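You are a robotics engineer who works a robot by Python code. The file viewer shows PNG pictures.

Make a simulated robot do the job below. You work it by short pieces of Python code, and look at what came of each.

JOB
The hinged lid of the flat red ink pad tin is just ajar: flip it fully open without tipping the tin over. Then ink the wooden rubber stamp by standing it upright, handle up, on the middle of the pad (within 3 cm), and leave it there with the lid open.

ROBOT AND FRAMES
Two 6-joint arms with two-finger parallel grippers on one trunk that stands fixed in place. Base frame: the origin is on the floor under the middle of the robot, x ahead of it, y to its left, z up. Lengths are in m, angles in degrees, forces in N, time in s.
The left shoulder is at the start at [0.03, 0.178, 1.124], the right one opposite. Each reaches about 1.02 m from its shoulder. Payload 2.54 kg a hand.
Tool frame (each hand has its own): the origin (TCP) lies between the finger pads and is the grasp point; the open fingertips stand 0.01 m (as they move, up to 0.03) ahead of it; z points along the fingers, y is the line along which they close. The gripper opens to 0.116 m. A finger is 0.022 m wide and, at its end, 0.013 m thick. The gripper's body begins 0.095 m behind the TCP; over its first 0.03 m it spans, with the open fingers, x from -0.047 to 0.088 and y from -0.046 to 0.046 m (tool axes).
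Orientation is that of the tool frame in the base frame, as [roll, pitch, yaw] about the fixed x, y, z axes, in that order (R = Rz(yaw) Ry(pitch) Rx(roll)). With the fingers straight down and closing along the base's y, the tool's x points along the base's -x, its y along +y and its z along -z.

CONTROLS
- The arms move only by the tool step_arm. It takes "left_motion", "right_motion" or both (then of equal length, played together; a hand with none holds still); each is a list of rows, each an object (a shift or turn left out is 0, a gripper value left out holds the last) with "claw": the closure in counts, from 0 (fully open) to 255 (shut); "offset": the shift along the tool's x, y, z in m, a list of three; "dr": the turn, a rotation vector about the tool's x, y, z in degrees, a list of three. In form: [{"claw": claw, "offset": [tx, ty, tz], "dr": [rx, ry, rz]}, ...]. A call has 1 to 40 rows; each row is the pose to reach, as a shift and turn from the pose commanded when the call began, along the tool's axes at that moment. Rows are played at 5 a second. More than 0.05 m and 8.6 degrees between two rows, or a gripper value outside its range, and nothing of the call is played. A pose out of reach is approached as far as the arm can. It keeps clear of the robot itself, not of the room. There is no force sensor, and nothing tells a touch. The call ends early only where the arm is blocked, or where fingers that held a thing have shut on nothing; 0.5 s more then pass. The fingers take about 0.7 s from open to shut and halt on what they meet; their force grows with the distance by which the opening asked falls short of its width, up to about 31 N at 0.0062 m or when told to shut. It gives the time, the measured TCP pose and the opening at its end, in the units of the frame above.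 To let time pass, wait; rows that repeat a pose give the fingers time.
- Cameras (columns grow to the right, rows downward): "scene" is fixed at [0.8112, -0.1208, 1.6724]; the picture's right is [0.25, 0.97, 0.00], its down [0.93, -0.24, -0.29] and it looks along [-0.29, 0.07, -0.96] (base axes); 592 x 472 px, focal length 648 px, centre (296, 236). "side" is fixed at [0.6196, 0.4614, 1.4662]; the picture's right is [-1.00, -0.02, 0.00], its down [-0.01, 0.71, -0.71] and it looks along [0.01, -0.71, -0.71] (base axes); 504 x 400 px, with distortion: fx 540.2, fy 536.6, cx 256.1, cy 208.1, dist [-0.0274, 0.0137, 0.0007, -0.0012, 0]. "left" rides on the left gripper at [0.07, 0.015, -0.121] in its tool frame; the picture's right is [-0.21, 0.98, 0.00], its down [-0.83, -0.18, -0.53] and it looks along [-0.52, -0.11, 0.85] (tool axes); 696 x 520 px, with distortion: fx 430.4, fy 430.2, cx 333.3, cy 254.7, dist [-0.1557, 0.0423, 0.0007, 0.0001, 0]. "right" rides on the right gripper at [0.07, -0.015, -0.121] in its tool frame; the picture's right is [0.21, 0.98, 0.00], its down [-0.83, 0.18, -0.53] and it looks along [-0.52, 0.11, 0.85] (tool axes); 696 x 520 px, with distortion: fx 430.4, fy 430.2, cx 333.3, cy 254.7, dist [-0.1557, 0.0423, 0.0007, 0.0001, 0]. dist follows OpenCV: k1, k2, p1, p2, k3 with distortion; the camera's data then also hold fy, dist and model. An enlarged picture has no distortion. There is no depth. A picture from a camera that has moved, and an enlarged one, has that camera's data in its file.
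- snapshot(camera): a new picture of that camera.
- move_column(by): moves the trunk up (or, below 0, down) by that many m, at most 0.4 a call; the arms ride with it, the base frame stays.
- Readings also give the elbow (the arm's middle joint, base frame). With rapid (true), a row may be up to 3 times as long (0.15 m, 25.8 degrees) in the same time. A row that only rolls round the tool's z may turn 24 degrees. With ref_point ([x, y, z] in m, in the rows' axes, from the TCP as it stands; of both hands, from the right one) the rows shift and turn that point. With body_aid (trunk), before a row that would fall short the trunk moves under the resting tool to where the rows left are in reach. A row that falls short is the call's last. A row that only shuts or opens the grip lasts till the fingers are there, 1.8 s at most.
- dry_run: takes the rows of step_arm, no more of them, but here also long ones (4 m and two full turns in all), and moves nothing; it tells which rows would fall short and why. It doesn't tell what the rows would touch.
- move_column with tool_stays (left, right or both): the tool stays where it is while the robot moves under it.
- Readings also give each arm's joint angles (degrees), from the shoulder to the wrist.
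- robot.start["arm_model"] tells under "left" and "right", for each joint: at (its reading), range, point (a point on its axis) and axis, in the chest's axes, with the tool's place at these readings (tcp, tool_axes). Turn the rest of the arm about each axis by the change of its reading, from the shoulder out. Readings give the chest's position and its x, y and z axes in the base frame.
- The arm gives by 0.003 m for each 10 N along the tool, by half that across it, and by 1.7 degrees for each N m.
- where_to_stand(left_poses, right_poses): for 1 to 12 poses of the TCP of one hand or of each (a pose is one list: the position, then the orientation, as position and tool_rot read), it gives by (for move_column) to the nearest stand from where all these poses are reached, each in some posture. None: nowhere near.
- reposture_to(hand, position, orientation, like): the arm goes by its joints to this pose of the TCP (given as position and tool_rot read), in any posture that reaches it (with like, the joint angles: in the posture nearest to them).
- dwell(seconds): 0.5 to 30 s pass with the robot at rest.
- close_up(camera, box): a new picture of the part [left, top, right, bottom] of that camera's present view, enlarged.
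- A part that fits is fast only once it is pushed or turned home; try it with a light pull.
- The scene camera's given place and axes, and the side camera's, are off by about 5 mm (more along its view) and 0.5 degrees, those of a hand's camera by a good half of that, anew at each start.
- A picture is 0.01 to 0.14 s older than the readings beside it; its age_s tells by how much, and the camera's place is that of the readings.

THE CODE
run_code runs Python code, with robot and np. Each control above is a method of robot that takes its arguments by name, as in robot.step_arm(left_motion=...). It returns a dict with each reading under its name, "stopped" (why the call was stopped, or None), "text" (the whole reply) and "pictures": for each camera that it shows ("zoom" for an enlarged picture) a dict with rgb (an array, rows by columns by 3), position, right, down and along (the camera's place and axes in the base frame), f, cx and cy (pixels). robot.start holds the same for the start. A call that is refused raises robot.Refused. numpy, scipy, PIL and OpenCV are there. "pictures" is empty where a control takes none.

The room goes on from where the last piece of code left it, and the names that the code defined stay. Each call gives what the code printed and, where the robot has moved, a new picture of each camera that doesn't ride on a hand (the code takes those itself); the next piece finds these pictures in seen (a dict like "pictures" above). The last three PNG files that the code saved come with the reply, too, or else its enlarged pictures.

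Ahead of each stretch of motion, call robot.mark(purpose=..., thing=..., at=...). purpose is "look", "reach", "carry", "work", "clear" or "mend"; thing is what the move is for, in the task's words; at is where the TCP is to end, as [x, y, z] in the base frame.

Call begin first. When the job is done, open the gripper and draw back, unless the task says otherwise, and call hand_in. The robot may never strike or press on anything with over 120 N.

Request:
begin()

```text
The code runs in /workdir/runs/start0.
clock: 0.0
left_position: [0.5974, 0.1304, 1.0492]
left_tool_rot: [-180.0, 0.0, 180.0]
left_grip_width: 0.116
left_joint angles: [-4.8, 28.6, 0.0, 114.9, 0.0, 89.9, 4.8]
left_elbow: [0.1953, 0.1627, 1.4339]
right_position: [0.4348, -0.2773, 1.0387]
right_tool_rot: [-180.0, -0.1, -180.0]
right_grip_width: 0.1158
right_joint angles: [13.8, 7.7, 0.0, 125.2, 0.0, 89.9, -13.8]
right_elbow: [0.0765, -0.1868, 1.4738]
trunk travel left (down, up): [-0.172, 0.368]
chest position: [0.0029, -0.0014, 1.1232]
chest axes: [[1.0, -0.0002, -0.0027], [0.0002, 1.0, 0.0004], [0.0027, -0.0004, 1.0]]
at 0 s; pictures: scene, side
```

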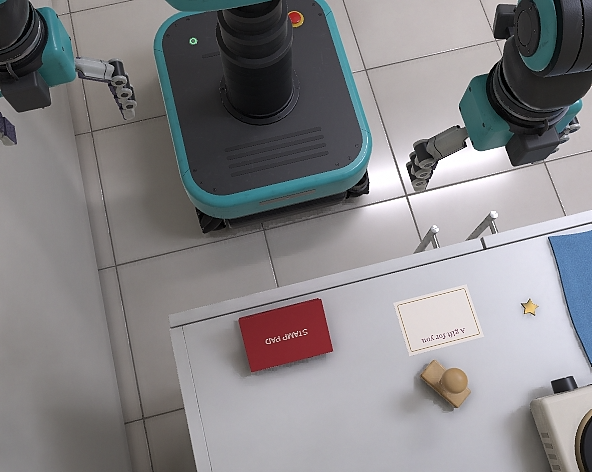

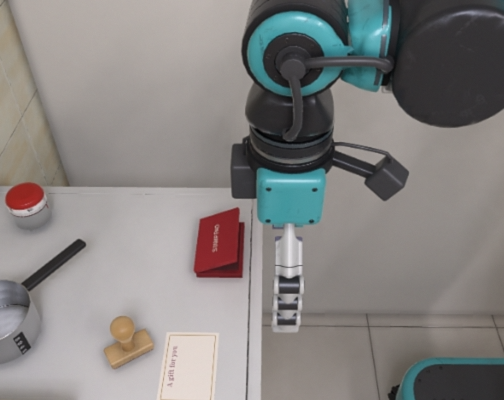

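```python
print(robot.start.keys())
print(robot.start['text'])
print(robot.start['arm_model'])
for k,p in robot.start['pictures'].items():
    print(k,{a:b for a,b in p.items() if a!='rgb'})
z1=robot.close_up(camera='scene',box=[225,280,345,390])
z2=robot.close_up(camera='side',box=[175,195,270,290])
z3=robot.close_up(camera='side',box=[90,300,170,380])
for z in (z1,z2,z3):
    print({a:b for a,b in z['pictures']['zoom'].items() if a!='rgb'}, z['pictures']['zoom']['rgb'].shape)
```

```text
dict_keys(['stopped', 'text', 'clock', 'left_position', 'left_tool_rot', 'left_grip_width', 'left_joint angles', 'left_elbow', 'right_position', 'right_tool_rot', 'right_grip_width', 'right_joint angles', 'right_elbow', 'trunk travel left (down, up)', 'chest position', 'chest axes', 'pictures', 'arm_model'])
clock: 0.0
left_position: [0.5974, 0.1304, 1.0492]
left_tool_rot: [-180.0, 0.0, 180.0]
left_grip_width: 0.116
left_joint angles: [-4.8, 28.6, 0.0, 114.9, 0.0, 89.9, 4.8]
left_elbow: [0.1953, 0.1627, 1.4339]
right_position: [0.4348, -0.2773, 1.0387]
right_tool_rot: [-180.0, -0.1, -180.0]
right_grip_width: 0.1158
right_joint angles: [13.8, 7.7, 0.0, 125.2, 0.0, 89.9, -13.8]
right_elbow: [0.0765, -0.1868, 1.4738]
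trunk travel left (down, up): [-0.172, 0.368]
chest position: [0.0029, -0.0014, 1.1232]
chest axes: [[1.0, -0.0002, -0.0027], [0.0002, 1.0, 0.0004], [0.0027, -0.0004, 1.0]]
{'left': {'at': [-4.83, 28.63, 0.0, 114.89, -0.01, 89.9, 4.81], 'range': [[-129.0, 129.0], [-52.0, 84.0], [0.0, 0.0], [28.0, 167.0], [-164.0, 164.0], [-115.0, 115.0], [-172.0, 172.0]], 'point': [[0.0274, 0.1785, -0.1624], [0.0269, 0.1785, 0.0013], [0.0773, 0.1743, 0.0946], [0.1949, 0.1644, 0.3122], [0.4903, 0.1394, 0.1756], [0.5899, 0.131, 0.1759], [0.5902, 0.131, 0.1109]], 'axis': [[-0.0027, 0.0004, 1.0], [0.0, 0.0, 0.0], [0.0, 0.0, 0.0], [0.0, 0.0, 0.0], [-0.9965, 0.0841, -0.0027], [0.0841, 0.9965, 0.0001], [-0.0045, 0.0003, 1.0]], 'slides': [False, False, False, False, False, False, False], 'tcp': [0.591, 0.131, -0.0691], 'tool_axes': [[-1.0, 0.0002, -0.0045], [0.0002, 1.0, -0.0003], [0.0045, -0.0003, -1.0]]}, 'right': {'at': [13.79, 7.67, 0.0, 125.18, 0.02, 89.9, -13.78], 'range': [[-129.0, 129.0], [-52.0, 84.0], [0.0, 0.0], [28.0, 167.0], [-164.0, 164.0], [-115.0, 115.0], [-172.0, 172.0]], 'point': [[0.0274, -0.1778, -0.1623], [0.0269, -0.1777, 0.0015], [0.0404, -0.1811, 0.1066], [0.0718, -0.1888, 0.352], [0.3314, -0.2525, 0.1647], [0.4285, -0.2763, 0.165], [0.4288, -0.2764, 0.1]], 'axis': [[0.0027, -0.0004, -1.0], [0.0, 0.0, 0.0], [0.0, 0.0, 0.0], [0.0, 0.0, 0.0], [0.9712, -0.2383, 0.0027], [0.2383, 0.9712, 0.0006], [0.0045, -0.0005, -1.0]], 'slides': [False, False, False, False, False, False, False], 'tcp': [0.4296, -0.2764, -0.08], 'tool_axes': [[-1.0, 0.0002, -0.0045], [0.0002, 1.0, -0.0005], [0.0045, -0.0005, -1.0]]}}
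scene {'position': array([ 0.8112, -0.1208,  1.6724]), 'right': array([0.2465, 0.9691, 0.    ]), 'down': array([ 0.9262, -0.2356, -0.2943]), 'along': array([-0.2852,  0.0725, -0.9557]), 'f': 648.4, 'cx': 296.0, 'cy': 236.0, 'age_s': 0.067}
right {'position': array([ 0.3665, -0.2936,  1.1588]), 'right': array([-0.2152,  0.9766,  0.0017]), 'down': array([0.8272, 0.1814, 0.5318]), 'along': array([ 0.5191,  0.1158, -0.8468]), 'f': 430.4, 'cx': 333.3, 'cy': 254.7, 'fy': 430.2, 'dist': array([-1.557e-01,  4.230e-02,  7.000e-04,  1.000e-04,  0.000e+00]), 'model': 'radial', 'age_s': 0.035}
left {'position': array([0.5264, 0.1452, 1.1695]), 'right': array([2.153e-01, 9.765e-01, 2.000e-04]), 'down': array([ 0.8264, -0.1823,  0.5327]), 'along': array([ 0.5202, -0.1145, -0.8463]), 'f': 430.4, 'cx': 333.3, 'cy': 254.7, 'fy': 430.2, 'dist': array([-1.557e-01,  4.230e-02,  7.000e-04,  1.000e-04,  0.000e+00]), 'model': 'radial', 'age_s': 0.025}
side {'position': array([0.6196, 0.4614, 1.4662]), 'right': array([-0.9998, -0.0198,  0.    ]), 'down': array([-0.014 ,  0.7088, -0.7053]), 'along': array([ 0.014 , -0.7052, -0.7089]), 'f': 540.2, 'cx': 256.1, 'cy': 208.1, 'fy': 536.6, 'dist': array([-0.0274,  0.0137,  0.0007, -0.0012,  0.    ]), 'model': 'radial', 'age_s': 0.062}
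{'position': array([ 0.8112, -0.1208,  1.6724]), 'right': array([0.2465, 0.9691, 0.    ]), 'down': array([ 0.9262, -0.2356, -0.2943]), 'along': array([-0.2852,  0.0725, -0.9557]), 'f': 2782.2, 'cx': 343.2, 'cy': -188.8, 'age_s': 0.067} (472, 592, 3)
{'position': array([0.6196, 0.4614, 1.4662]), 'right': array([-0.9998, -0.0198,  0.    ]), 'down': array([-0.014 ,  0.7088, -0.7053]), 'along': array([ 0.014 , -0.7052, -0.7089]), 'f': 2234.1, 'cx': 390.7, 'cy': 54.4, 'age_s': 0.062} (396, 504, 3)
{'position': array([0.6196, 0.4614, 1.4662]), 'right': array([-0.9998, -0.0198,  0.    ]), 'down': array([-0.014 ,  0.7088, -0.7053]), 'along': array([ 0.014 , -0.7052, -0.7089]), 'f': 2635.2, 'cx': 868.4, 'cy': -451.6, 'age_s': 0.062} (396, 504, 3)
at 0 s; pictures: 002_zoom.png, 003_zoom.png, 004_zoom.png
```

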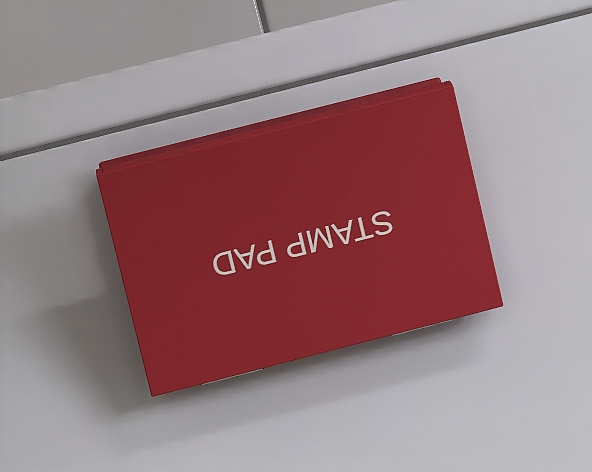

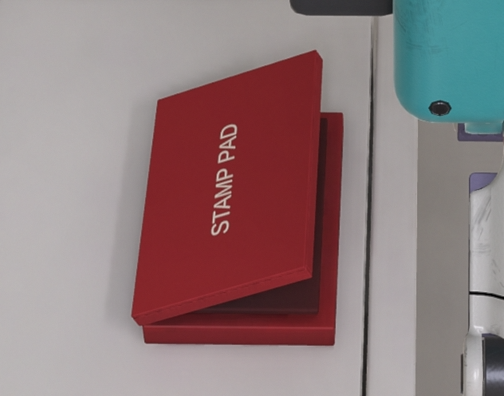

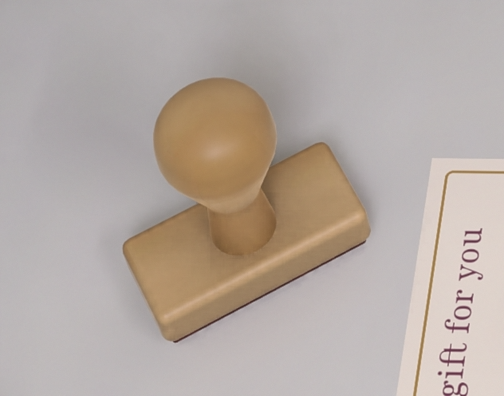

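```python
from PIL import Image
z4=robot.close_up(camera='scene',box=[400,345,490,420])
sl=robot.snapshot(camera='left'); sr=robot.snapshot(camera='right')
Image.fromarray(z4['pictures']['zoom']['rgb']).save('a.png')
Image.fromarray(sl['pictures']['left']['rgb']).save('b.png')
Image.fromarray(sr['pictures']['right']['rgb']).save('c.png')
```

```text
at 0 s; pictures: a.png, b.png, c.png
```

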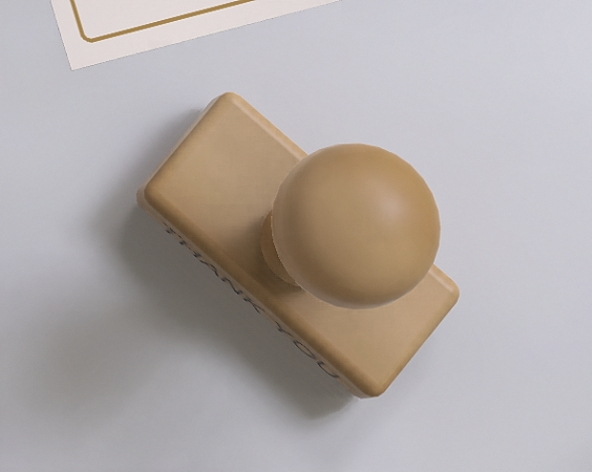

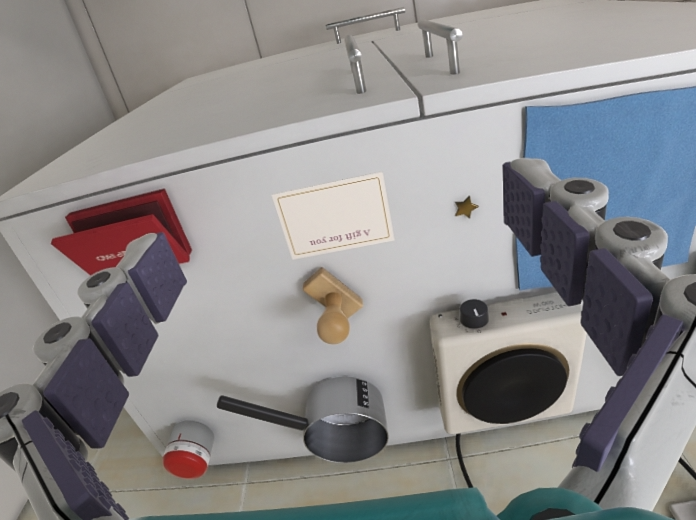

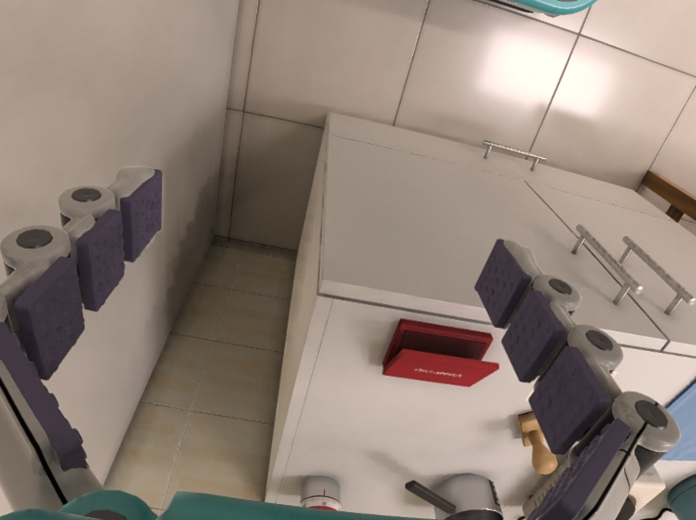

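```python
z5=robot.close_up(camera='right',box=[375,300,505,400])
z6=robot.close_up(camera='left',box=[40,170,200,290])
z7=robot.close_up(camera='left',box=[275,255,395,355])
for z in (z4,z5,z6,z7):
    print({a:b for a,b in z['pictures']['zoom'].items() if a!='rgb'}, z['pictures']['zoom']['rgb'].shape)
```

```text
{'position': array([ 0.8112, -0.1208,  1.6724]), 'right': array([0.2465, 0.9691, 0.    ]), 'down': array([ 0.9262, -0.2356, -0.2943]), 'along': array([-0.2852,  0.0725, -0.9557]), 'f': 4080.6, 'cx': -641.7, 'cy': -686.0, 'age_s': 0.067} (472, 592, 3)
{'position': array([ 0.3665, -0.2936,  1.1588]), 'right': array([-0.2152,  0.9766,  0.0017]), 'down': array([0.8272, 0.1814, 0.5318]), 'along': array([ 0.5191,  0.1158, -0.8468]), 'f': 2095.4, 'cx': -190.2, 'cy': -221.4, 'age_s': 0.035} (517, 696, 3)
{'position': array([0.5264, 0.1452, 1.1695]), 'right': array([2.153e-01, 9.765e-01, 2.000e-04]), 'down': array([ 0.8264, -0.1823,  0.5327]), 'along': array([ 0.5202, -0.1145, -0.8463]), 'f': 1640.4, 'cx': 1211.9, 'cy': 361.7, 'age_s': 0.025} (517, 696, 3)
{'position': array([0.5264, 0.1452, 1.1695]), 'right': array([2.153e-01, 9.765e-01, 2.000e-04]), 'down': array([ 0.8264, -0.1823,  0.5327]), 'along': array([ 0.5202, -0.1145, -0.8463]), 'f': 2200.5, 'cx': 339.0, 'cy': -1.6, 'age_s': 0.025} (517, 696, 3)
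at 0 s; pictures: 008_zoom.png, 009_zoom.png, 010_zoom.png
```

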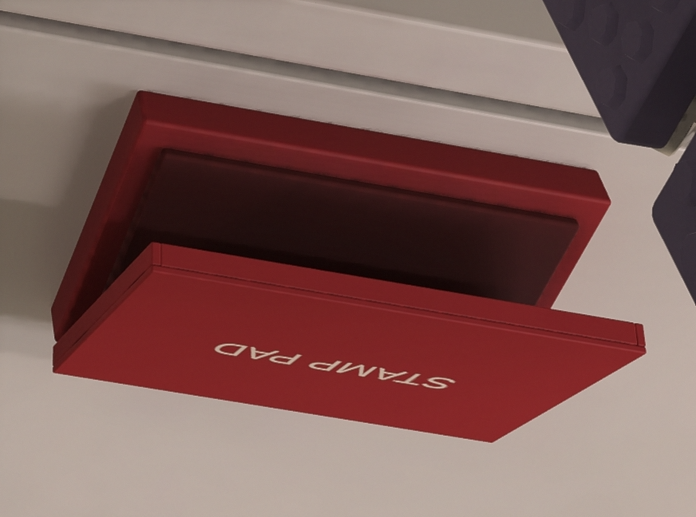

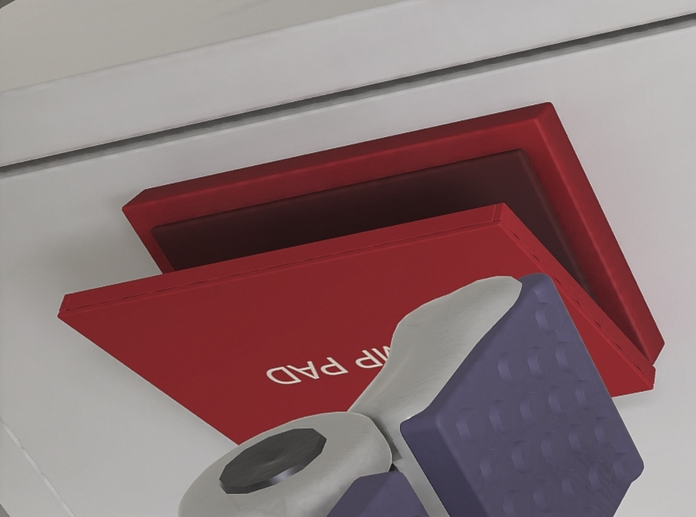

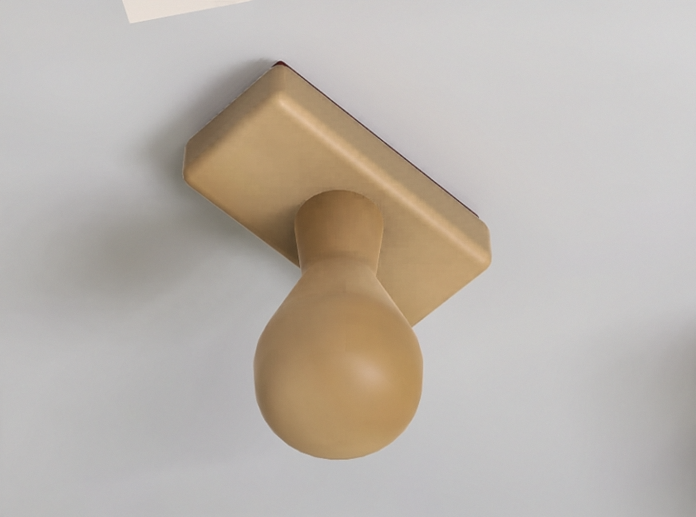

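```python
import cv2
from scipy.spatial.transform import Rotation as Rot
def Z(z): return z['pictures']['zoom']
def ray(p,uv):
    if 'dist' in p and p.get('dist') is not None:
        K=np.array([[p['f'],0,p['cx']],[0,p.get('fy',p['f']),p['cy']],[0,0,1]])
        xy=cv2.undistortPoints(np.array([[uv]],float),K,np.array(p['dist']))[0,0]
    else: xy=((uv[0]-p['cx'])/p['f'],(uv[1]-p['cy'])/p['f'])
    d=np.array(p['along'])+xy[0]*np.array(p['right'])+xy[1]*np.array(p['down'])
    return np.array(p['position']),d/np.linalg.norm(d)
def tri(*obs):
    A=np.zeros((3,3));b=np.zeros(3);R=[ray(p,uv) for p,uv in obs]
    for o,d in R:
        M=np.eye(3)-np.outer(d,d);A+=M;b+=M@o
    x=np.linalg.solve(A,b)
    return x.round(4),[round(float(np.linalg.norm(np.cross(x-o,d))),4) for o,d in R]
def onz(p,uv,z):
    o,d=ray(p,uv);return (o+d*(z-o[2])/d[2]).round(4)
def proj(p,X):
    v=np.array(X)-p['position'];x=v@p['right']/(v@p['along']);y=v@p['down']/(v@p['along'])
    if p.get('dist') is not None:
        k1,k2,p1,p2,k3=p['dist'];r=x*x+y*y;s=1+k1*r+k2*r*r
        x,y=x*s+2*p1*x*y+p2*(r+2*x*x),y*s+p1*(r+2*y*y)+2*p2*x*y
    return np.array([p['cx']+p['f']*x,p['cy']+p.get('fy',p['f'])*y])
S,D,R_,L_=Z(z1),Z(z2),Z(z5),Z(z6)
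print('lid front right(-y) top',tri((S,(96,174)),(D,(321,56)),(R_,(151,266)),(L_,(58,316))))
print('lid front left top',tri((S,(453,86)),(D,(310,268)),(R_,(646,350)),(L_,(497,224))))
print('lid back right',tri((S,(151,396)),(D,(158,100)),(R_,(53,371))))
print('lid back left',tri((S,(503,305)),(D,(132,317)),(R_,(492,442)),(L_,(652,390))))
print('base front left top',tri((D,(335,329)),(R_,(611,203)),(L_,(538,118))))
print('base front left bot',tri((D,(334,345)),(R_,(597,170)),(L_,(551,102))))
print('base front right top',tri((D,(342,113)),(R_,(144,121)),(L_,(123,208))))
print('base front right bot',tri((R_,(138,90)),(L_,(145,189))))
print('base back left bot',tri((D,(144,343)),(L_,(664,343))))
print('pad front left',tri((D,(319,310)),(R_,(578,221)),(L_,(522,150))))
print('pad front right',tri((R_,(164,151)),(L_,(152,229))))
print('lid lower FL',tri((D,(311,278)),(R_,(642,323)),(L_,(503,203))))
print('lid lower FR',tri((R_,(152,242)),(L_,(65,295))))
S2,D2,L2=Z(z4),Z(z3),Z(z7)
print('knob',tri((S2,(356,226)),(D2,(215,139)),(L2,(338,375))))
print('c1',tri((S2,(228,97)),(D2,(324,146)),(L2,(283,100))))
print('c2',tri((S2,(146,196)),(L2,(185,175))))
print('c3',tri((S2,(376,393)),(D2,(126,248))))
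print('c4',tri((S2,(456,293)),(D2,(166,319)),(L2,(489,258))))
print('c1b',tri((S2,(228,97)),(D2,(365,213)),(L2,(283,100))))
print('c2b',tri((S2,(146,196)),(D2,(324,146)),(L2,(185,175))))
P=robot.start['pictures']
print('card',tri((P['scene'],(394,303)),(P['side'],(219,333)),(P['left'],(273,195))))
print('card',tri((P['scene'],(409.5,356)),(P['side'],(166,332)),(P['left'],(293,259))))
```

```text
lid front right(-y) top (array([ 0.6579, -0.1564,  0.845 ]), [0.0022, 0.0016, 0.0017, 0.0014])
lid front left top (array([ 0.6577, -0.0468,  0.8464]), [0.001, 0.0008, 0.0017, 0.0021])
lid back right (array([ 0.723 , -0.1567,  0.818 ]), [0.0023, 0.0024, 0.0004])
lid back left (array([ 0.7226, -0.0465,  0.8171]), [0.0021, 0.0021, 0.0016, 0.0023])
base front left top (array([ 0.6491, -0.046 ,  0.811 ]), [0.0015, 0.0017, 0.0031])
base front left bot (array([ 0.6492, -0.0462,  0.8008]), [0.0019, 0.0011, 0.003])
base front right top (array([ 0.6497, -0.1557,  0.8102]), [0.0022, 0.001, 0.0031])
base front right bot (array([ 0.6483, -0.1552,  0.8002]), [0.002, 0.002])
base back left bot (array([ 0.7215, -0.0502,  0.7938]), [0.0021, 0.0021])
pad front left (array([ 0.655 , -0.0524,  0.813 ]), [0.0021, 0.001, 0.003])
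pad front right (array([ 0.6542, -0.1493,  0.8126]), [0.0018, 0.0018])
lid lower FL (array([ 0.6567, -0.0464,  0.8403]), [0.0018, 0.0012, 0.0029])
lid lower FR (array([ 0.6556, -0.1557,  0.8404]), [0.0018, 0.0018])
knob (array([0.7983, 0.0841, 0.8604]), [0.0015, 0.0021, 0.0015])
c1 (array([0.7677, 0.0752, 0.8284]), [0.0025, 0.0134, 0.0124])
c2 (array([0.7802, 0.0564, 0.8117]), [0.0011, 0.0011])
c3 (array([0.8303, 0.0889, 0.8144]), [0.0017, 0.0017])
c4 (array([0.8148, 0.1117, 0.8138]), [0.0013, 0.0021, 0.0022])
c1b (array([0.7659, 0.0789, 0.8147]), [0.0019, 0.002, 0.0025])
c2b (array([0.781 , 0.056 , 0.8128]), [0.0016, 0.0021, 0.0016])
card (array([0.6778, 0.0522, 0.8004]), [0.0015, 0.0026, 0.0023])
card (array([0.7521, 0.0516, 0.7994]), [0.0021, 0.0035, 0.0025])
at 0 s; pictures: none, as the robot has not moved
```

```python
from scipy.optimize import least_squares
from scipy.spatial.transform import Slerp
obs={
'lFR':[('s',S,(96,174)),('d',D,(321,56)),('r',R_,(151,266)),('l',L_,(58,316))],
'lFL':[('s',S,(453,86)),('d',D,(310,268)),('r',R_,(646,350)),('l',L_,(497,224))],
'lBR':[('s',S,(151,396)),('d',D,(158,100)),('r',R_,(53,371))],
'lBL':[('s',S,(503,305)),('d',D,(132,317)),('r',R_,(492,442)),('l',L_,(652,390))],
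'bFLt':[('d',D,(335,329)),('r',R_,(611,203)),('l',L_,(538,118))],
'bFLb':[('d',D,(334,345)),('r',R_,(597,170)),('l',L_,(551,102))],
'bFRt':[('d',D,(342,113)),('r',R_,(144,121)),('l',L_,(123,208))],
'bFRb':[('r',R_,(138,90)),('l',L_,(145,189))],
'pFL':[('d',D,(319,310)),('r',R_,(578,221)),('l',L_,(522,150))],
'pFR':[('r',R_,(164,151)),('l',L_,(152,229))],
'lipL':[('d',D,(311,278)),('r',R_,(642,323)),('l',L_,(503,203))],
'lipR':[('r',R_,(152,242)),('l',L_,(65,295))],
'knob':[('s',S2,(356,226)),('d',D2,(215,139)),('l',L2,(338,375))],
'c1':[('s',S2,(228,97)),('d',D2,(365,213)),('l',L2,(283,100))],
'c2':[('s',S2,(146,196)),('d',D2,(324,146)),('l',L2,(185,175))],
'c3':[('s',S2,(376,393)),('d',D2,(126,248))],
'c4':[('s',S2,(456,293)),('d',D2,(166,319)),('l',L2,(489,258))],
'k1':[('s',P['scene'],(394,303)),('d',P['side'],(219,333)),('l',P['left'],(273,195))],
'k2':[('s',S2,(72,70)),('d',D2,(433,157)),('l',L2,(129,23))],
}
cams='sdrl';sp=[.005,.005,.003,.003];sa=[.5,.5,.3,.3]
def corr(p,c):
    q=dict(p);Rm=Rot.from_rotvec(c[3:],degrees=True).as_matrix()
    q['position']=p['position']+c[:3]
    for k in('right','down','along'):q[k]=Rm@p[k]
    return q
names=list(obs);X0=np.array([tri(*[(p,uv) for _,p,uv in obs[n]])[0] for n in names])
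def res(v):
    C=v[:24].reshape(4,6);X=v[24:].reshape(-1,3);r=[]
    for i in range(4): r+=list(C[i,:3]/sp[i])+list(C[i,3:]/sa[i])
    for n,x in zip(names,X):
        for c,p,uv in obs[n]:
            r+=list((proj(corr(p,C[cams.index(c)]),x)-uv)/(2 if p['f']>1000 else .7))
    return np.array(r)
o=least_squares(res,np.r_[np.zeros(24),X0.ravel()],x_scale='jac')
CC=dict(zip(cams,o.x[:24].reshape(4,6)));X=dict(zip(names,o.x[24:].reshape(-1,3)))
np.set_printoptions(precision=4,suppress=True)
print(o.cost,CC)
for n in names:print(n,X[n])

def RM(rpy):return Rot.from_euler('xyz',rpy,degrees=True)
cmd={h:(np.array(robot.start[h+'_position']),RM(robot.start[h+'_tool_rot'])) for h in('left','right')}
DOWN=Rot.from_matrix(np.diag([-1.,1,-1]))
def ori(tilt,yaw=0): return Rot.from_euler('z',yaw,degrees=True)*Rot.from_euler('y',-tilt,degrees=True)*DOWN
def rows(h,poses):
    p0,R0=cmd[h];out=[]
    for p,R,c in poses:
        r={'offset':[float(a) for a in R0.inv().apply(np.array(p)-p0)],'dr':[float(a) for a in (R0.inv()*R).as_rotvec(degrees=True)]}
        if c is not None:r['claw']=int(round(c))
        out.append(r)
    return out
print(ori(45).as_matrix())
print(robot.dry_run(right_motion=rows('right',[([.60,-.101,.86],ori(45),255),([.635,-.101,.845],ori(45),255),([.70,-.101,.89],ori(45),255),([.78,-.101,.85],ori(30),255)]))['text'])
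for t,y in((0,0),(15,-28),(25,-28)):
    print(t,y,robot.dry_run(left_motion=rows('left',[([.78,.084,.93],ori(t,y),0),([.798,.084,.865],ori(t,y),0),([.685,-.101,.90],ori(t,y+56),0)]))['text'])
```

```text
16.103494518487974 {'s': array([ 0.0005, -0.0004, -0.0017,  0.2216, -0.036 ,  0.1188]), 'd': array([-0.    ,  0.0005,  0.001 ,  0.0782,  0.1202, -0.0892]), 'r': array([-0.0016,  0.0005,  0.0008, -0.0021,  0.0183,  0.1186]), 'l': array([ 0.0014, -0.0005, -0.0005, -0.1001, -0.1138,  0.0015])}
lFR [ 0.6579 -0.1549  0.8459]
lFL [ 0.6575 -0.0454  0.8473]
lBR [ 0.7223 -0.1548  0.8174]
lBL [ 0.7221 -0.0451  0.8182]
bFLt [ 0.6482 -0.045   0.812 ]
bFLb [ 0.6482 -0.0452  0.8019]
bFRt [ 0.6487 -0.1545  0.8112]
bFRb [ 0.6485 -0.1544  0.801 ]
pFL [ 0.6541 -0.0513  0.8138]
pFR [ 0.6543 -0.1485  0.8135]
lipL [ 0.6555 -0.0453  0.8416]
lipR [ 0.6557 -0.1548  0.8412]
knob [0.7977 0.0851 0.8624]
c1 [0.7655 0.08   0.8168]
c2 [0.7805 0.0572 0.8152]
c3 [0.8295 0.0909 0.8152]
c4 [0.8143 0.1127 0.8158]
k1 [0.6778 0.0535 0.8026]
k2 [0.7513 0.0525 0.8021]
[[-0.7071  0.      0.7071]
 [ 0.      1.      0.    ]
 [-0.7071  0.     -0.7071]]
right hand would fall short: row 1, 2 (row 1: joint 3 at its end (1 is at the shoulder); short by 0.043 m and 7.0 degrees; another posture of the arm reaches the last pose; with body_aid the robot looks for a place from which the rows are in reach)
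0 0 every row is in reach
15 -28 every row is in reach
25 -28 every row is in reach
at 0 s; pictures: scene, side
```

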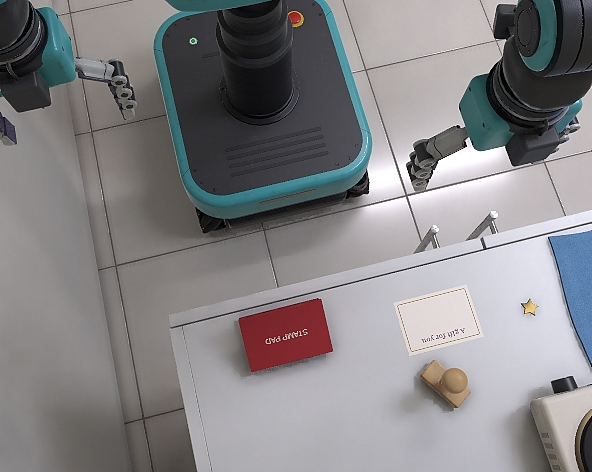

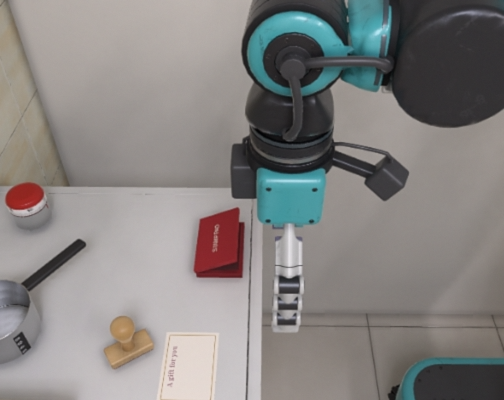

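```python
def P6(p,R):return [float(a) for a in p]+[float(a) for a in R.as_euler('xyz',degrees=True)]
LP=[P6([.798,.085,.94],ori(0,-28)),P6([.798,.085,.865],ori(0,-28)),P6([.685,-.1,.87],ori(0,28)),P6([.66,-.08,1.0],ori(0,28))]
for t in(45,50,55):
    RP=[P6([.60,-.10,.87],ori(t)),P6([.63,-.10,.84],ori(t)),P6([.70,-.1,.89],ori(t)),P6([.78,-.1,.84],ori(30)),P6([.58,-.27,.98],ori(30))]
    print(t,robot.where_to_stand(left_poses=LP,right_poses=RP)['text'])
```

```text
45 by: None
50 by: None
55 by: None
at 0 s; pictures: scene, side
```

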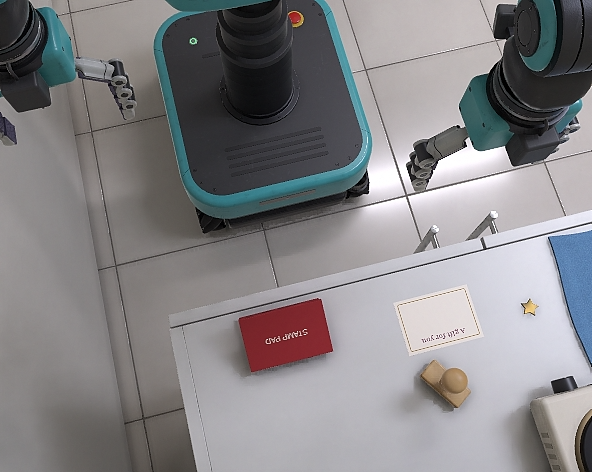

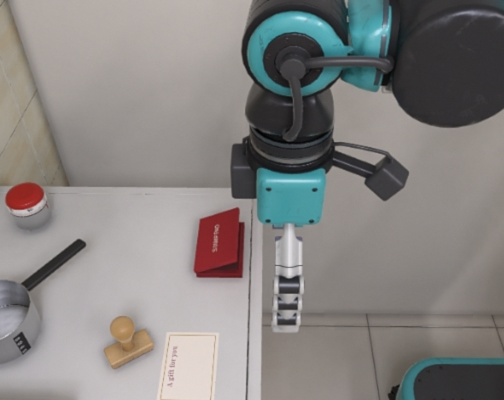

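```python
print('L',robot.where_to_stand(left_poses=LP)['text'],[robot.where_to_stand(left_poses=[p])['text'] for p in LP])
for t in(35,40,45,50,55):
    RP=[P6([.60,-.10,.87],ori(t)),P6([.63,-.10,.84],ori(t)),P6([.70,-.1,.89],ori(t)),P6([.78,-.1,.84],ori(30)),P6([.58,-.27,.98],ori(30))]
    print(t,robot.where_to_stand(right_poses=RP)['text'],[robot.where_to_stand(right_poses=[p])['text'] for p in RP])
```

```text
L by: None ['by: None', 'by: None', 'by: 0.0', 'by: 0.1']
35 by: 0.0 ['by: 0.0', 'by: 0.0', 'by: 0.0', 'by: 0.0', 'by: 0.0']
40 by: -0.1 ['by: -0.1', 'by: 0.0', 'by: 0.0', 'by: 0.0', 'by: 0.0']
45 by: -0.1 ['by: -0.1', 'by: -0.1', 'by: 0.0', 'by: 0.0', 'by: 0.0']
50 by: -0.1 ['by: -0.1', 'by: -0.1', 'by: 0.0', 'by: 0.0', 'by: 0.0']
55 by: -0.1 ['by: -0.1', 'by: -0.1', 'by: 0.0', 'by: 0.0', 'by: 0.0']
at 0 s; pictures: scene, side
```

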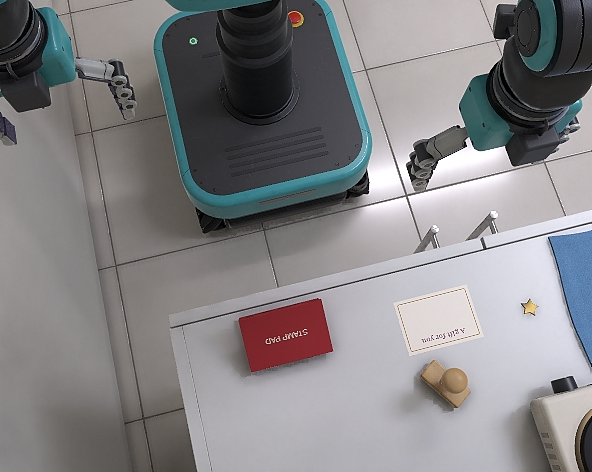

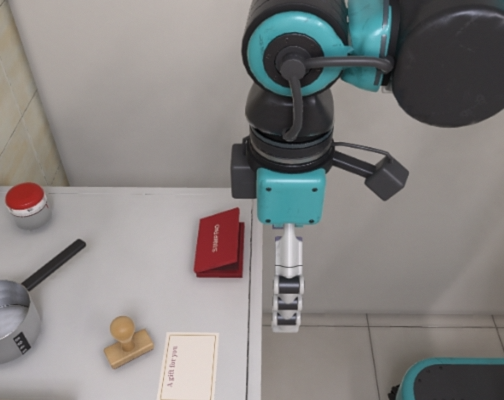

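```python
LP=[P6([.785,.095,.93],ori(18,-40)),P6([.798,.085,.865],ori(18,-40)),P6([.685,-.1,.87],ori(18,16)),P6([.66,-.10,.95],ori(18,16))]
RP=[P6([.60,-.10,.87],ori(50)),P6([.63,-.10,.84],ori(50)),P6([.70,-.1,.89],ori(45)),P6([.78,-.1,.84],ori(30)),P6([.58,-.30,.95],ori(30))]
w=robot.where_to_stand(left_poses=LP,right_poses=RP);print(w['text'],w.get('by'))
def show(r):
    print(r['stopped'],'t',r['clock'],'chest',r['chest position'])
    for h in('left','right'):print(h,r[h+'_position'],r[h+'_tool_rot'],r[h+'_grip_width'],'cmd',cmd[h][0],cmd[h][1].as_euler('xyz',degrees=True).round(1))
def go(**k):
    a={h+'_motion':rows(h,ps) for h,ps in k.items()}
    d=robot.dry_run(**a)['text']
    if 'every row' not in d: print('NOT MOVED',d);return None
    r=robot.step_arm(**a)
    for h,ps in k.items():cmd[h]=(np.array(ps[-1][0],float),ps[-1][1])
    show(r);return r
from math import comb
def path(h,pts,R1,n,c0=None,c1=None,start=None,rend=1.0):
    p0,R0=start or cmd[h];Q=np.array([p0]+list(pts),float);m=len(Q)-1;sl=Slerp([0,1],Rot.concatenate([R0,R1]));out=[]
    for i in range(1,n+1):
        u=i/n;s=u*u*(3-2*u);v=min(1,u/rend);v=v*v*(3-2*v)
        p=sum(comb(m,j)*s**j*(1-s)**(m-j)*Q[j] for j in range(m+1))
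        out.append((p,sl(v),None if c1 is None else c0+(c1-c0)*min(1,u*1.5)))
    return out
if w.get('by') is not None and abs(w['by']+0.1)<0.03:
    tgt=[.615,-.100,.855]
    robot.mark(purpose='reach',thing='lid of the ink pad tin',at=tgt)
    r=robot.move_column(by=-0.1)
    for h in cmd:cmd[h]=(np.array(r[h+'_position']),RM(r[h+'_tool_rot']))
    show(r)
    r=go(right=path('right',[[.54,-.12,.89],tgt],ori(50),15,0,255))
    a=robot.close_up(camera='side',box=[175,185,290,290]);b=robot.snapshot(camera='right');c=robot.snapshot(camera='left')
    Image.fromarray(Z(a)['rgb']).save('a.png');Image.fromarray(b['pictures']['right']['rgb']).save('b.png');Image.fromarray(c['pictures']['left']['rgb']).save('c.png')
```

```text
by: -0.1 -0.1
None t 1.7 chest [0.0023, 0.0007, 1.0228]
left [0.5959, 0.1304, 0.9509] [-180.0, 0.0, 180.0] 0.116 cmd [0.5959 0.1304 0.9509] [-180.    0.  180.]
right [0.4336, -0.2768, 0.9403] [-180.0, -0.1, -180.0] 0.1158 cmd [ 0.4336 -0.2768  0.9403] [-180.    -0.1 -180. ]
None t 5.8 chest [0.0028, 0.0012, 1.0227]
left [0.5963, 0.1307, 0.9486] [-180.0, 0.0, 180.0] 0.116 cmd [0.5959 0.1304 0.9509] [-180.    0.  180.]
right [0.6158, -0.1003, 0.8544] [-179.9, 49.8, 179.8] 0.0 cmd [ 0.615 -0.1    0.855] [180.  50. 180.]
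at 6 s; pictures: scene, side, a.png, b.png, c.png
```

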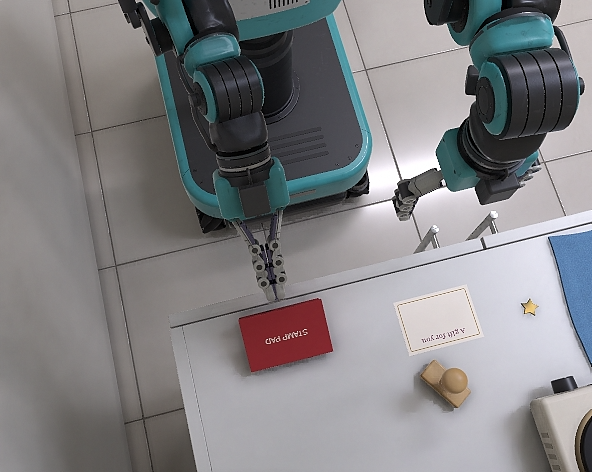

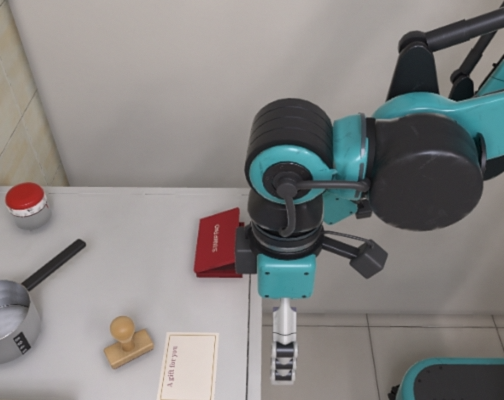

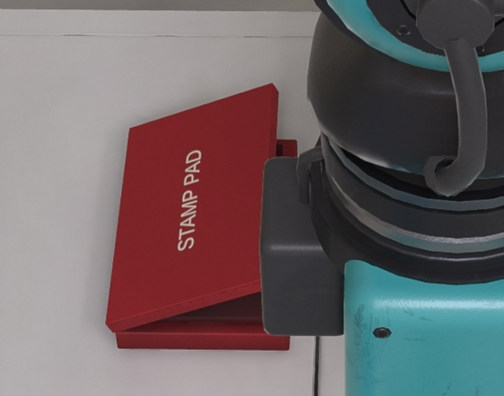

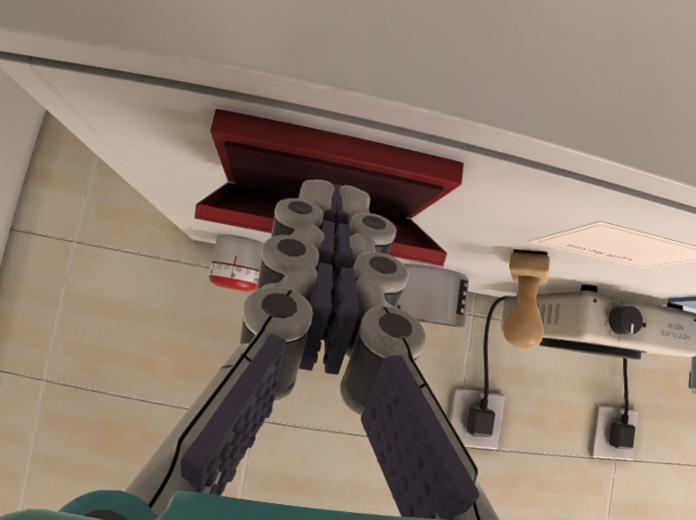

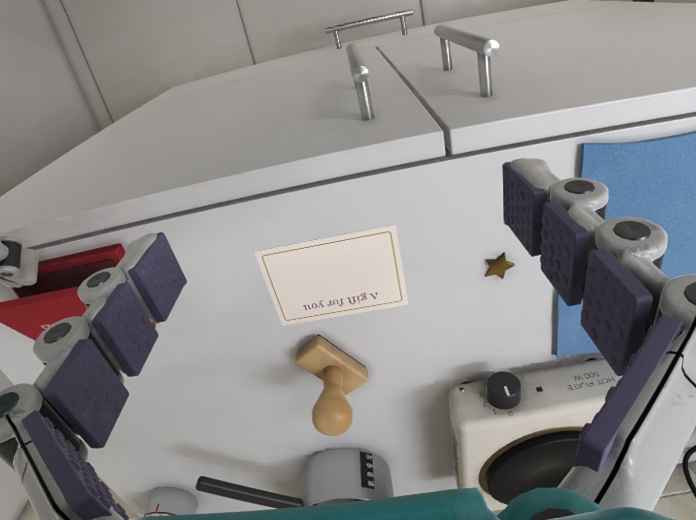

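```python
a=Z(robot.close_up(camera='scene',box=[228,245,328,325]));b=Z(robot.close_up(camera='right',box=[185,90,475,300]));c=Z(robot.close_up(camera='left',box=[0,215,130,325]))
def tool(r,h):return np.array(r[h+'_position']),RM(r[h+'_tool_rot'])
p,Rr=tool(r,'right')
def draw(pic,pts,name,col=(0,255,0)):
    im=np.ascontiguousarray(pic['rgb']).copy()
    for q in pts:
        u=proj(pic,q);cv2.circle(im,(int(round(u[0])),int(round(u[1]))),2,col,-1)
    Image.fromarray(im).save(name)
pts=[p+Rr.apply([x,0,z]) for x in(-.011,.011) for z in(0,.01,.02,.03)]+[X[n] for n in('lipL','lipR','lFL','lFR','bFLt','bFRt','pFL','pFR')]
draw(corr(a,CC['s']),pts[:4]+pts[8:],'a.png');draw(b,pts[4:],'b.png');draw(corr(c,CC['l']),pts,'c.png')
```

```text
at 6 s; pictures: a.png, b.png, c.png
```

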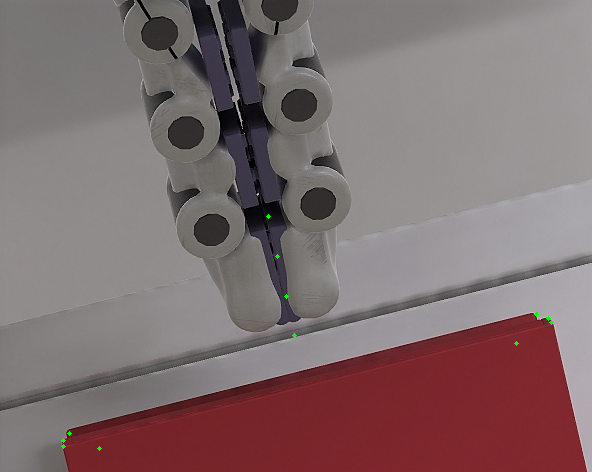

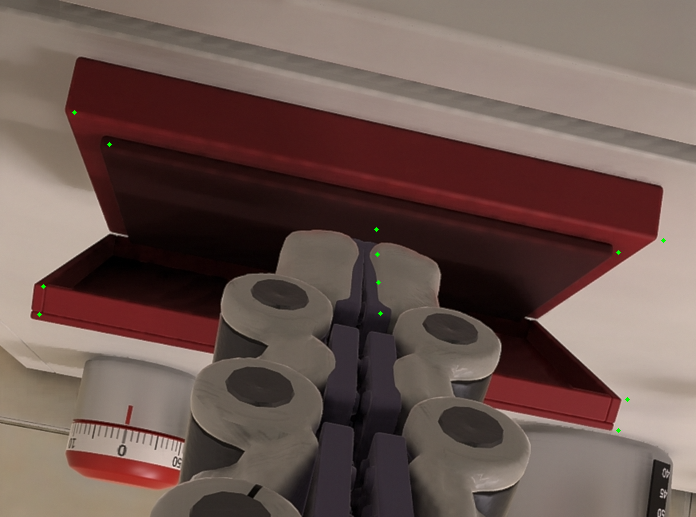

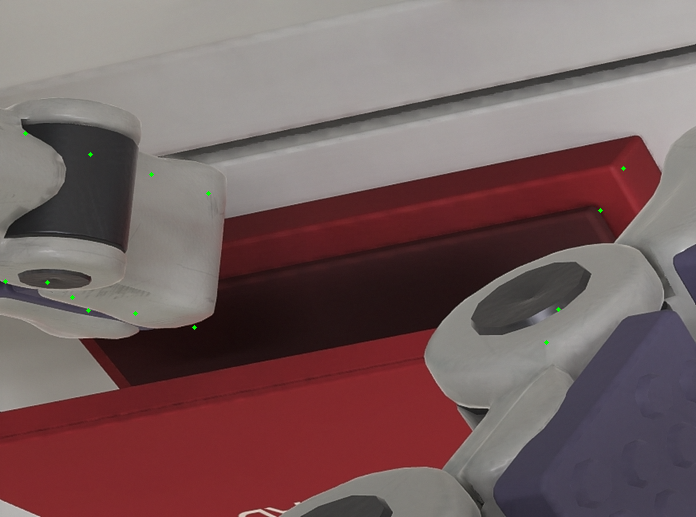

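```python
H=np.array([.7197,-.100,.8118]);UT=np.array([-.011,0,.027])
def upose(U,t):R=ori(t);return (np.array(U)-R.apply(UT),R,255)
def arc(a,rad=.060):return H+rad*np.array([-np.cos(np.radians(a)),0,np.sin(np.radians(a))])
ps=[upose([x,-.1,z],t) for x,z,t in[(.646,.8425,51),(.651,.838,52),(.656,.8352,53),(.660,.8342,54),(.6635,.8345,54)]]
for a_,t in[(25,54),(30,54),(36,53),(43,52),(50,51),(57,50),(64,49),(70,48)]:ps.append(upose(arc(a_),t))
robot.mark(purpose='work',thing='lid of the ink pad tin',at=[float(v) for v in ps[-1][0]])
r=go(right=ps)
def look():
    global a,b,c
    a=corr(Z(robot.close_up(camera='scene',box=[205,275,375,445])),CC['s']);b=robot.snapshot(camera='right')['pictures']['right'];c=corr(Z(robot.close_up(camera='side',box=[135,180,265,290])),CC['d'])
    pts=[X[n] for n in('bFLt','bFRt','pFL','pFR')]+[[.7197,-.045,.801],[.7197,-.045,.812]]
    draw(a,pts,'a.png');draw(b,pts,'b.png');draw(c,pts,'c.png')
look()
```

```text
None t 8.8 chest [0.0034, 0.0007, 1.0224]
left [0.5964, 0.1307, 0.9486] [-180.0, 0.0, 180.0] 0.116 cmd [0.5959 0.1304 0.9509] [-180.    0.  180.]
right [0.6733, -0.0998, 0.8794] [179.9, 48.3, 179.9] 0.0 cmd [ 0.6718 -0.1     0.8781] [180.  48. 180.]
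at 9 s; pictures: scene, side, a.png, b.png, c.png
```

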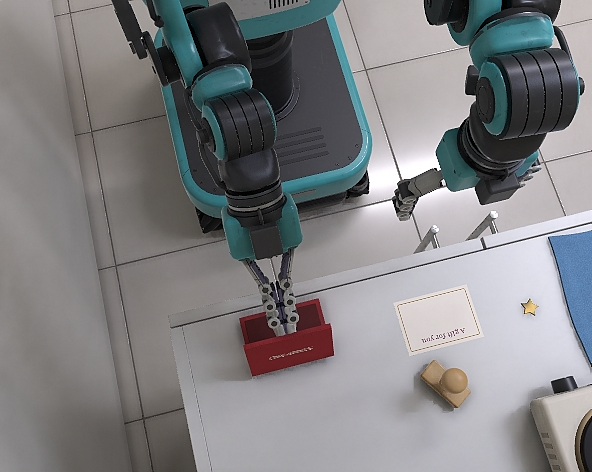

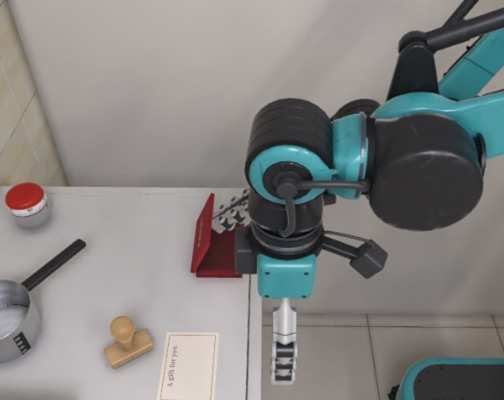

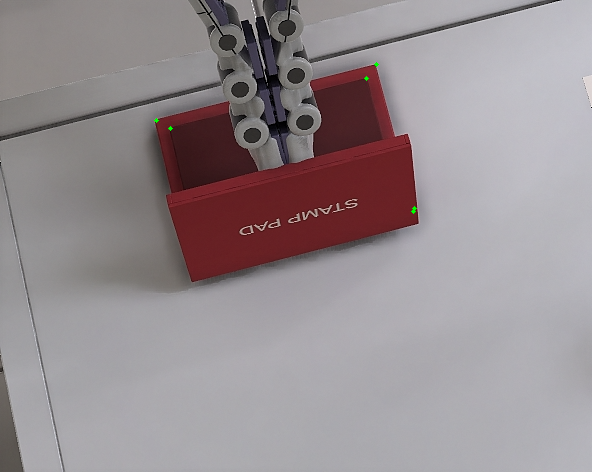

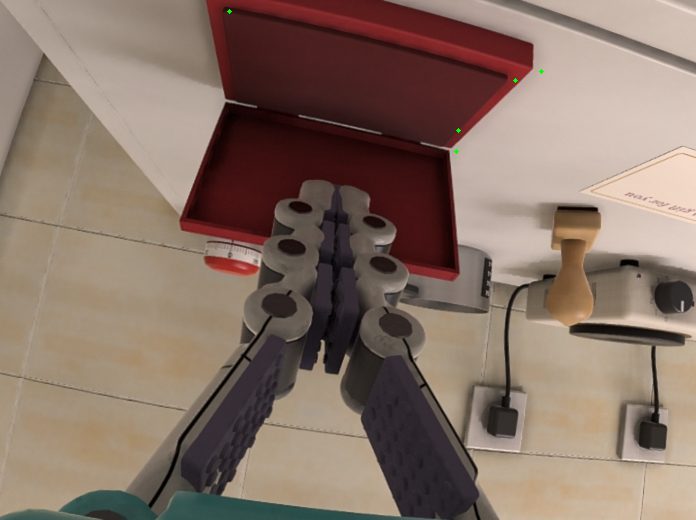

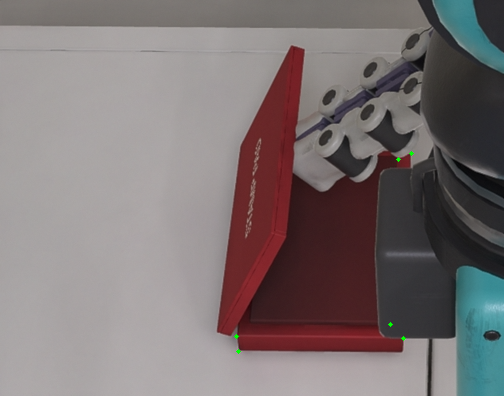

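```python
def ony(p,uv,y):
    o,d=ray(p,uv);return o+d*(y-o[1])/d[1]
def ang(q):return np.degrees(np.arctan2(q[2]-H[2],H[0]-q[0])),np.hypot(q[2]-H[2],H[0]-q[0])
print(ang(ony(c,(286,235),-.045)),ang(ony(c,(304,50),-.1548)))
ps=[upose(arc(a_),t) for a_,t in[(75,47),(82,46),(89,45),(96,44),(103,43),(109,42),(114,41)]]
robot.mark(purpose='work',thing='lid of the ink pad tin',at=[float(v) for v in ps[-1][0]])
r=go(right=ps);look()
```

```text
(np.float64(69.25335576863657), np.float64(0.07110896804508622)) (np.float64(69.30446248293028), np.float64(0.06901105582196616))
None t 10.8 chest [0.0035, 0.0007, 1.0224]
left [0.5963, 0.1306, 0.9486] [-180.0, 0.0, 180.0] 0.116 cmd [0.5959 0.1304 0.9509] [-180.    0.  180.]
right [0.7188, -0.1003, 0.8798] [-179.9, 41.1, 179.8] 0.0 cmd [ 0.7181 -0.1     0.8798] [180.  41. 180.]
at 11 s; pictures: scene, side, a.png, b.png, c.png
```

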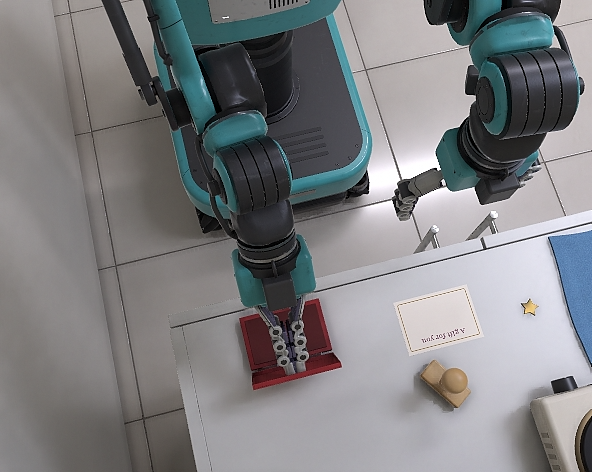

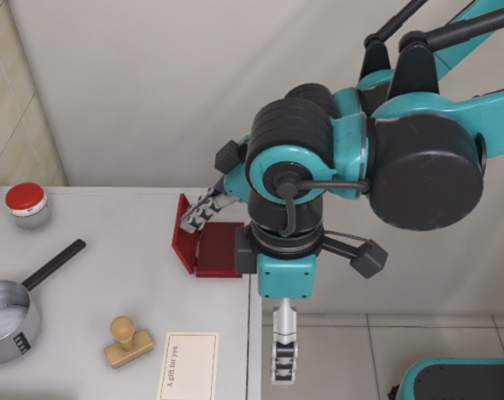

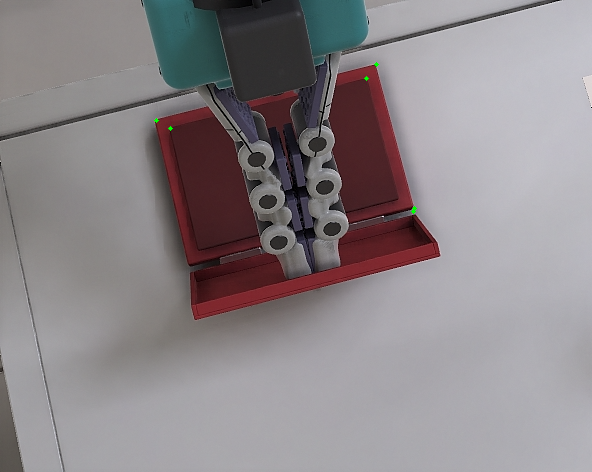

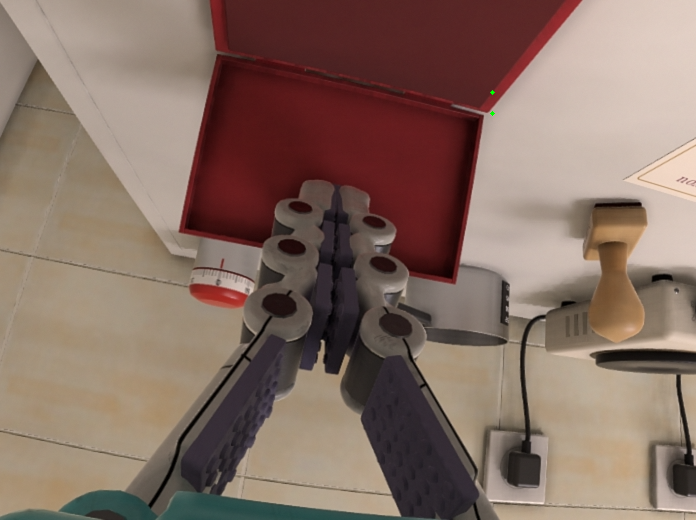

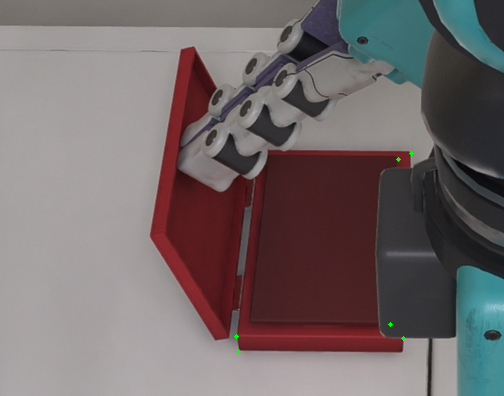

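```python
H=np.array([.7208,-.100,.8118])
print(ang(ony(c,(165,234),-.045)),ang(ony(c,(194,47),-.1548)))
def lidpose(th,t,rad=.059,dep=.005):
    th=np.radians(th);d=np.array([-np.cos(th),0,np.sin(th)]);n=np.array([np.sin(th),0,np.cos(th)])
    return upose(H+rad*d+(dep-max(0,ori(t).apply([.022,0,0])@n))*n,t)
ps=[lidpose(a_,t) for a_,t in[(113,40),(119,39),(125,38),(130,37)]]
robot.mark(purpose='work',thing='lid of the ink pad tin',at=[float(v) for v in ps[-1][0]])
r=go(right=ps);look()
```

```text
(np.float64(108.88855380180213), np.float64(0.0697344615346755)) (np.float64(109.59251812886406), np.float64(0.06946785109514335))
None t 12.1 chest [0.0037, 0.0007, 1.0224]
left [0.5964, 0.1306, 0.9486] [-180.0, 0.0, 180.0] 0.116 cmd [0.5959 0.1304 0.9509] [-180.    0.  180.]
right [0.7387, -0.1006, 0.869] [180.0, 37.1, 179.8] 0.0 cmd [ 0.7375 -0.1     0.8687] [180.  37. 180.]
at 12 s; pictures: scene, side, a.png, b.png, c.png
```

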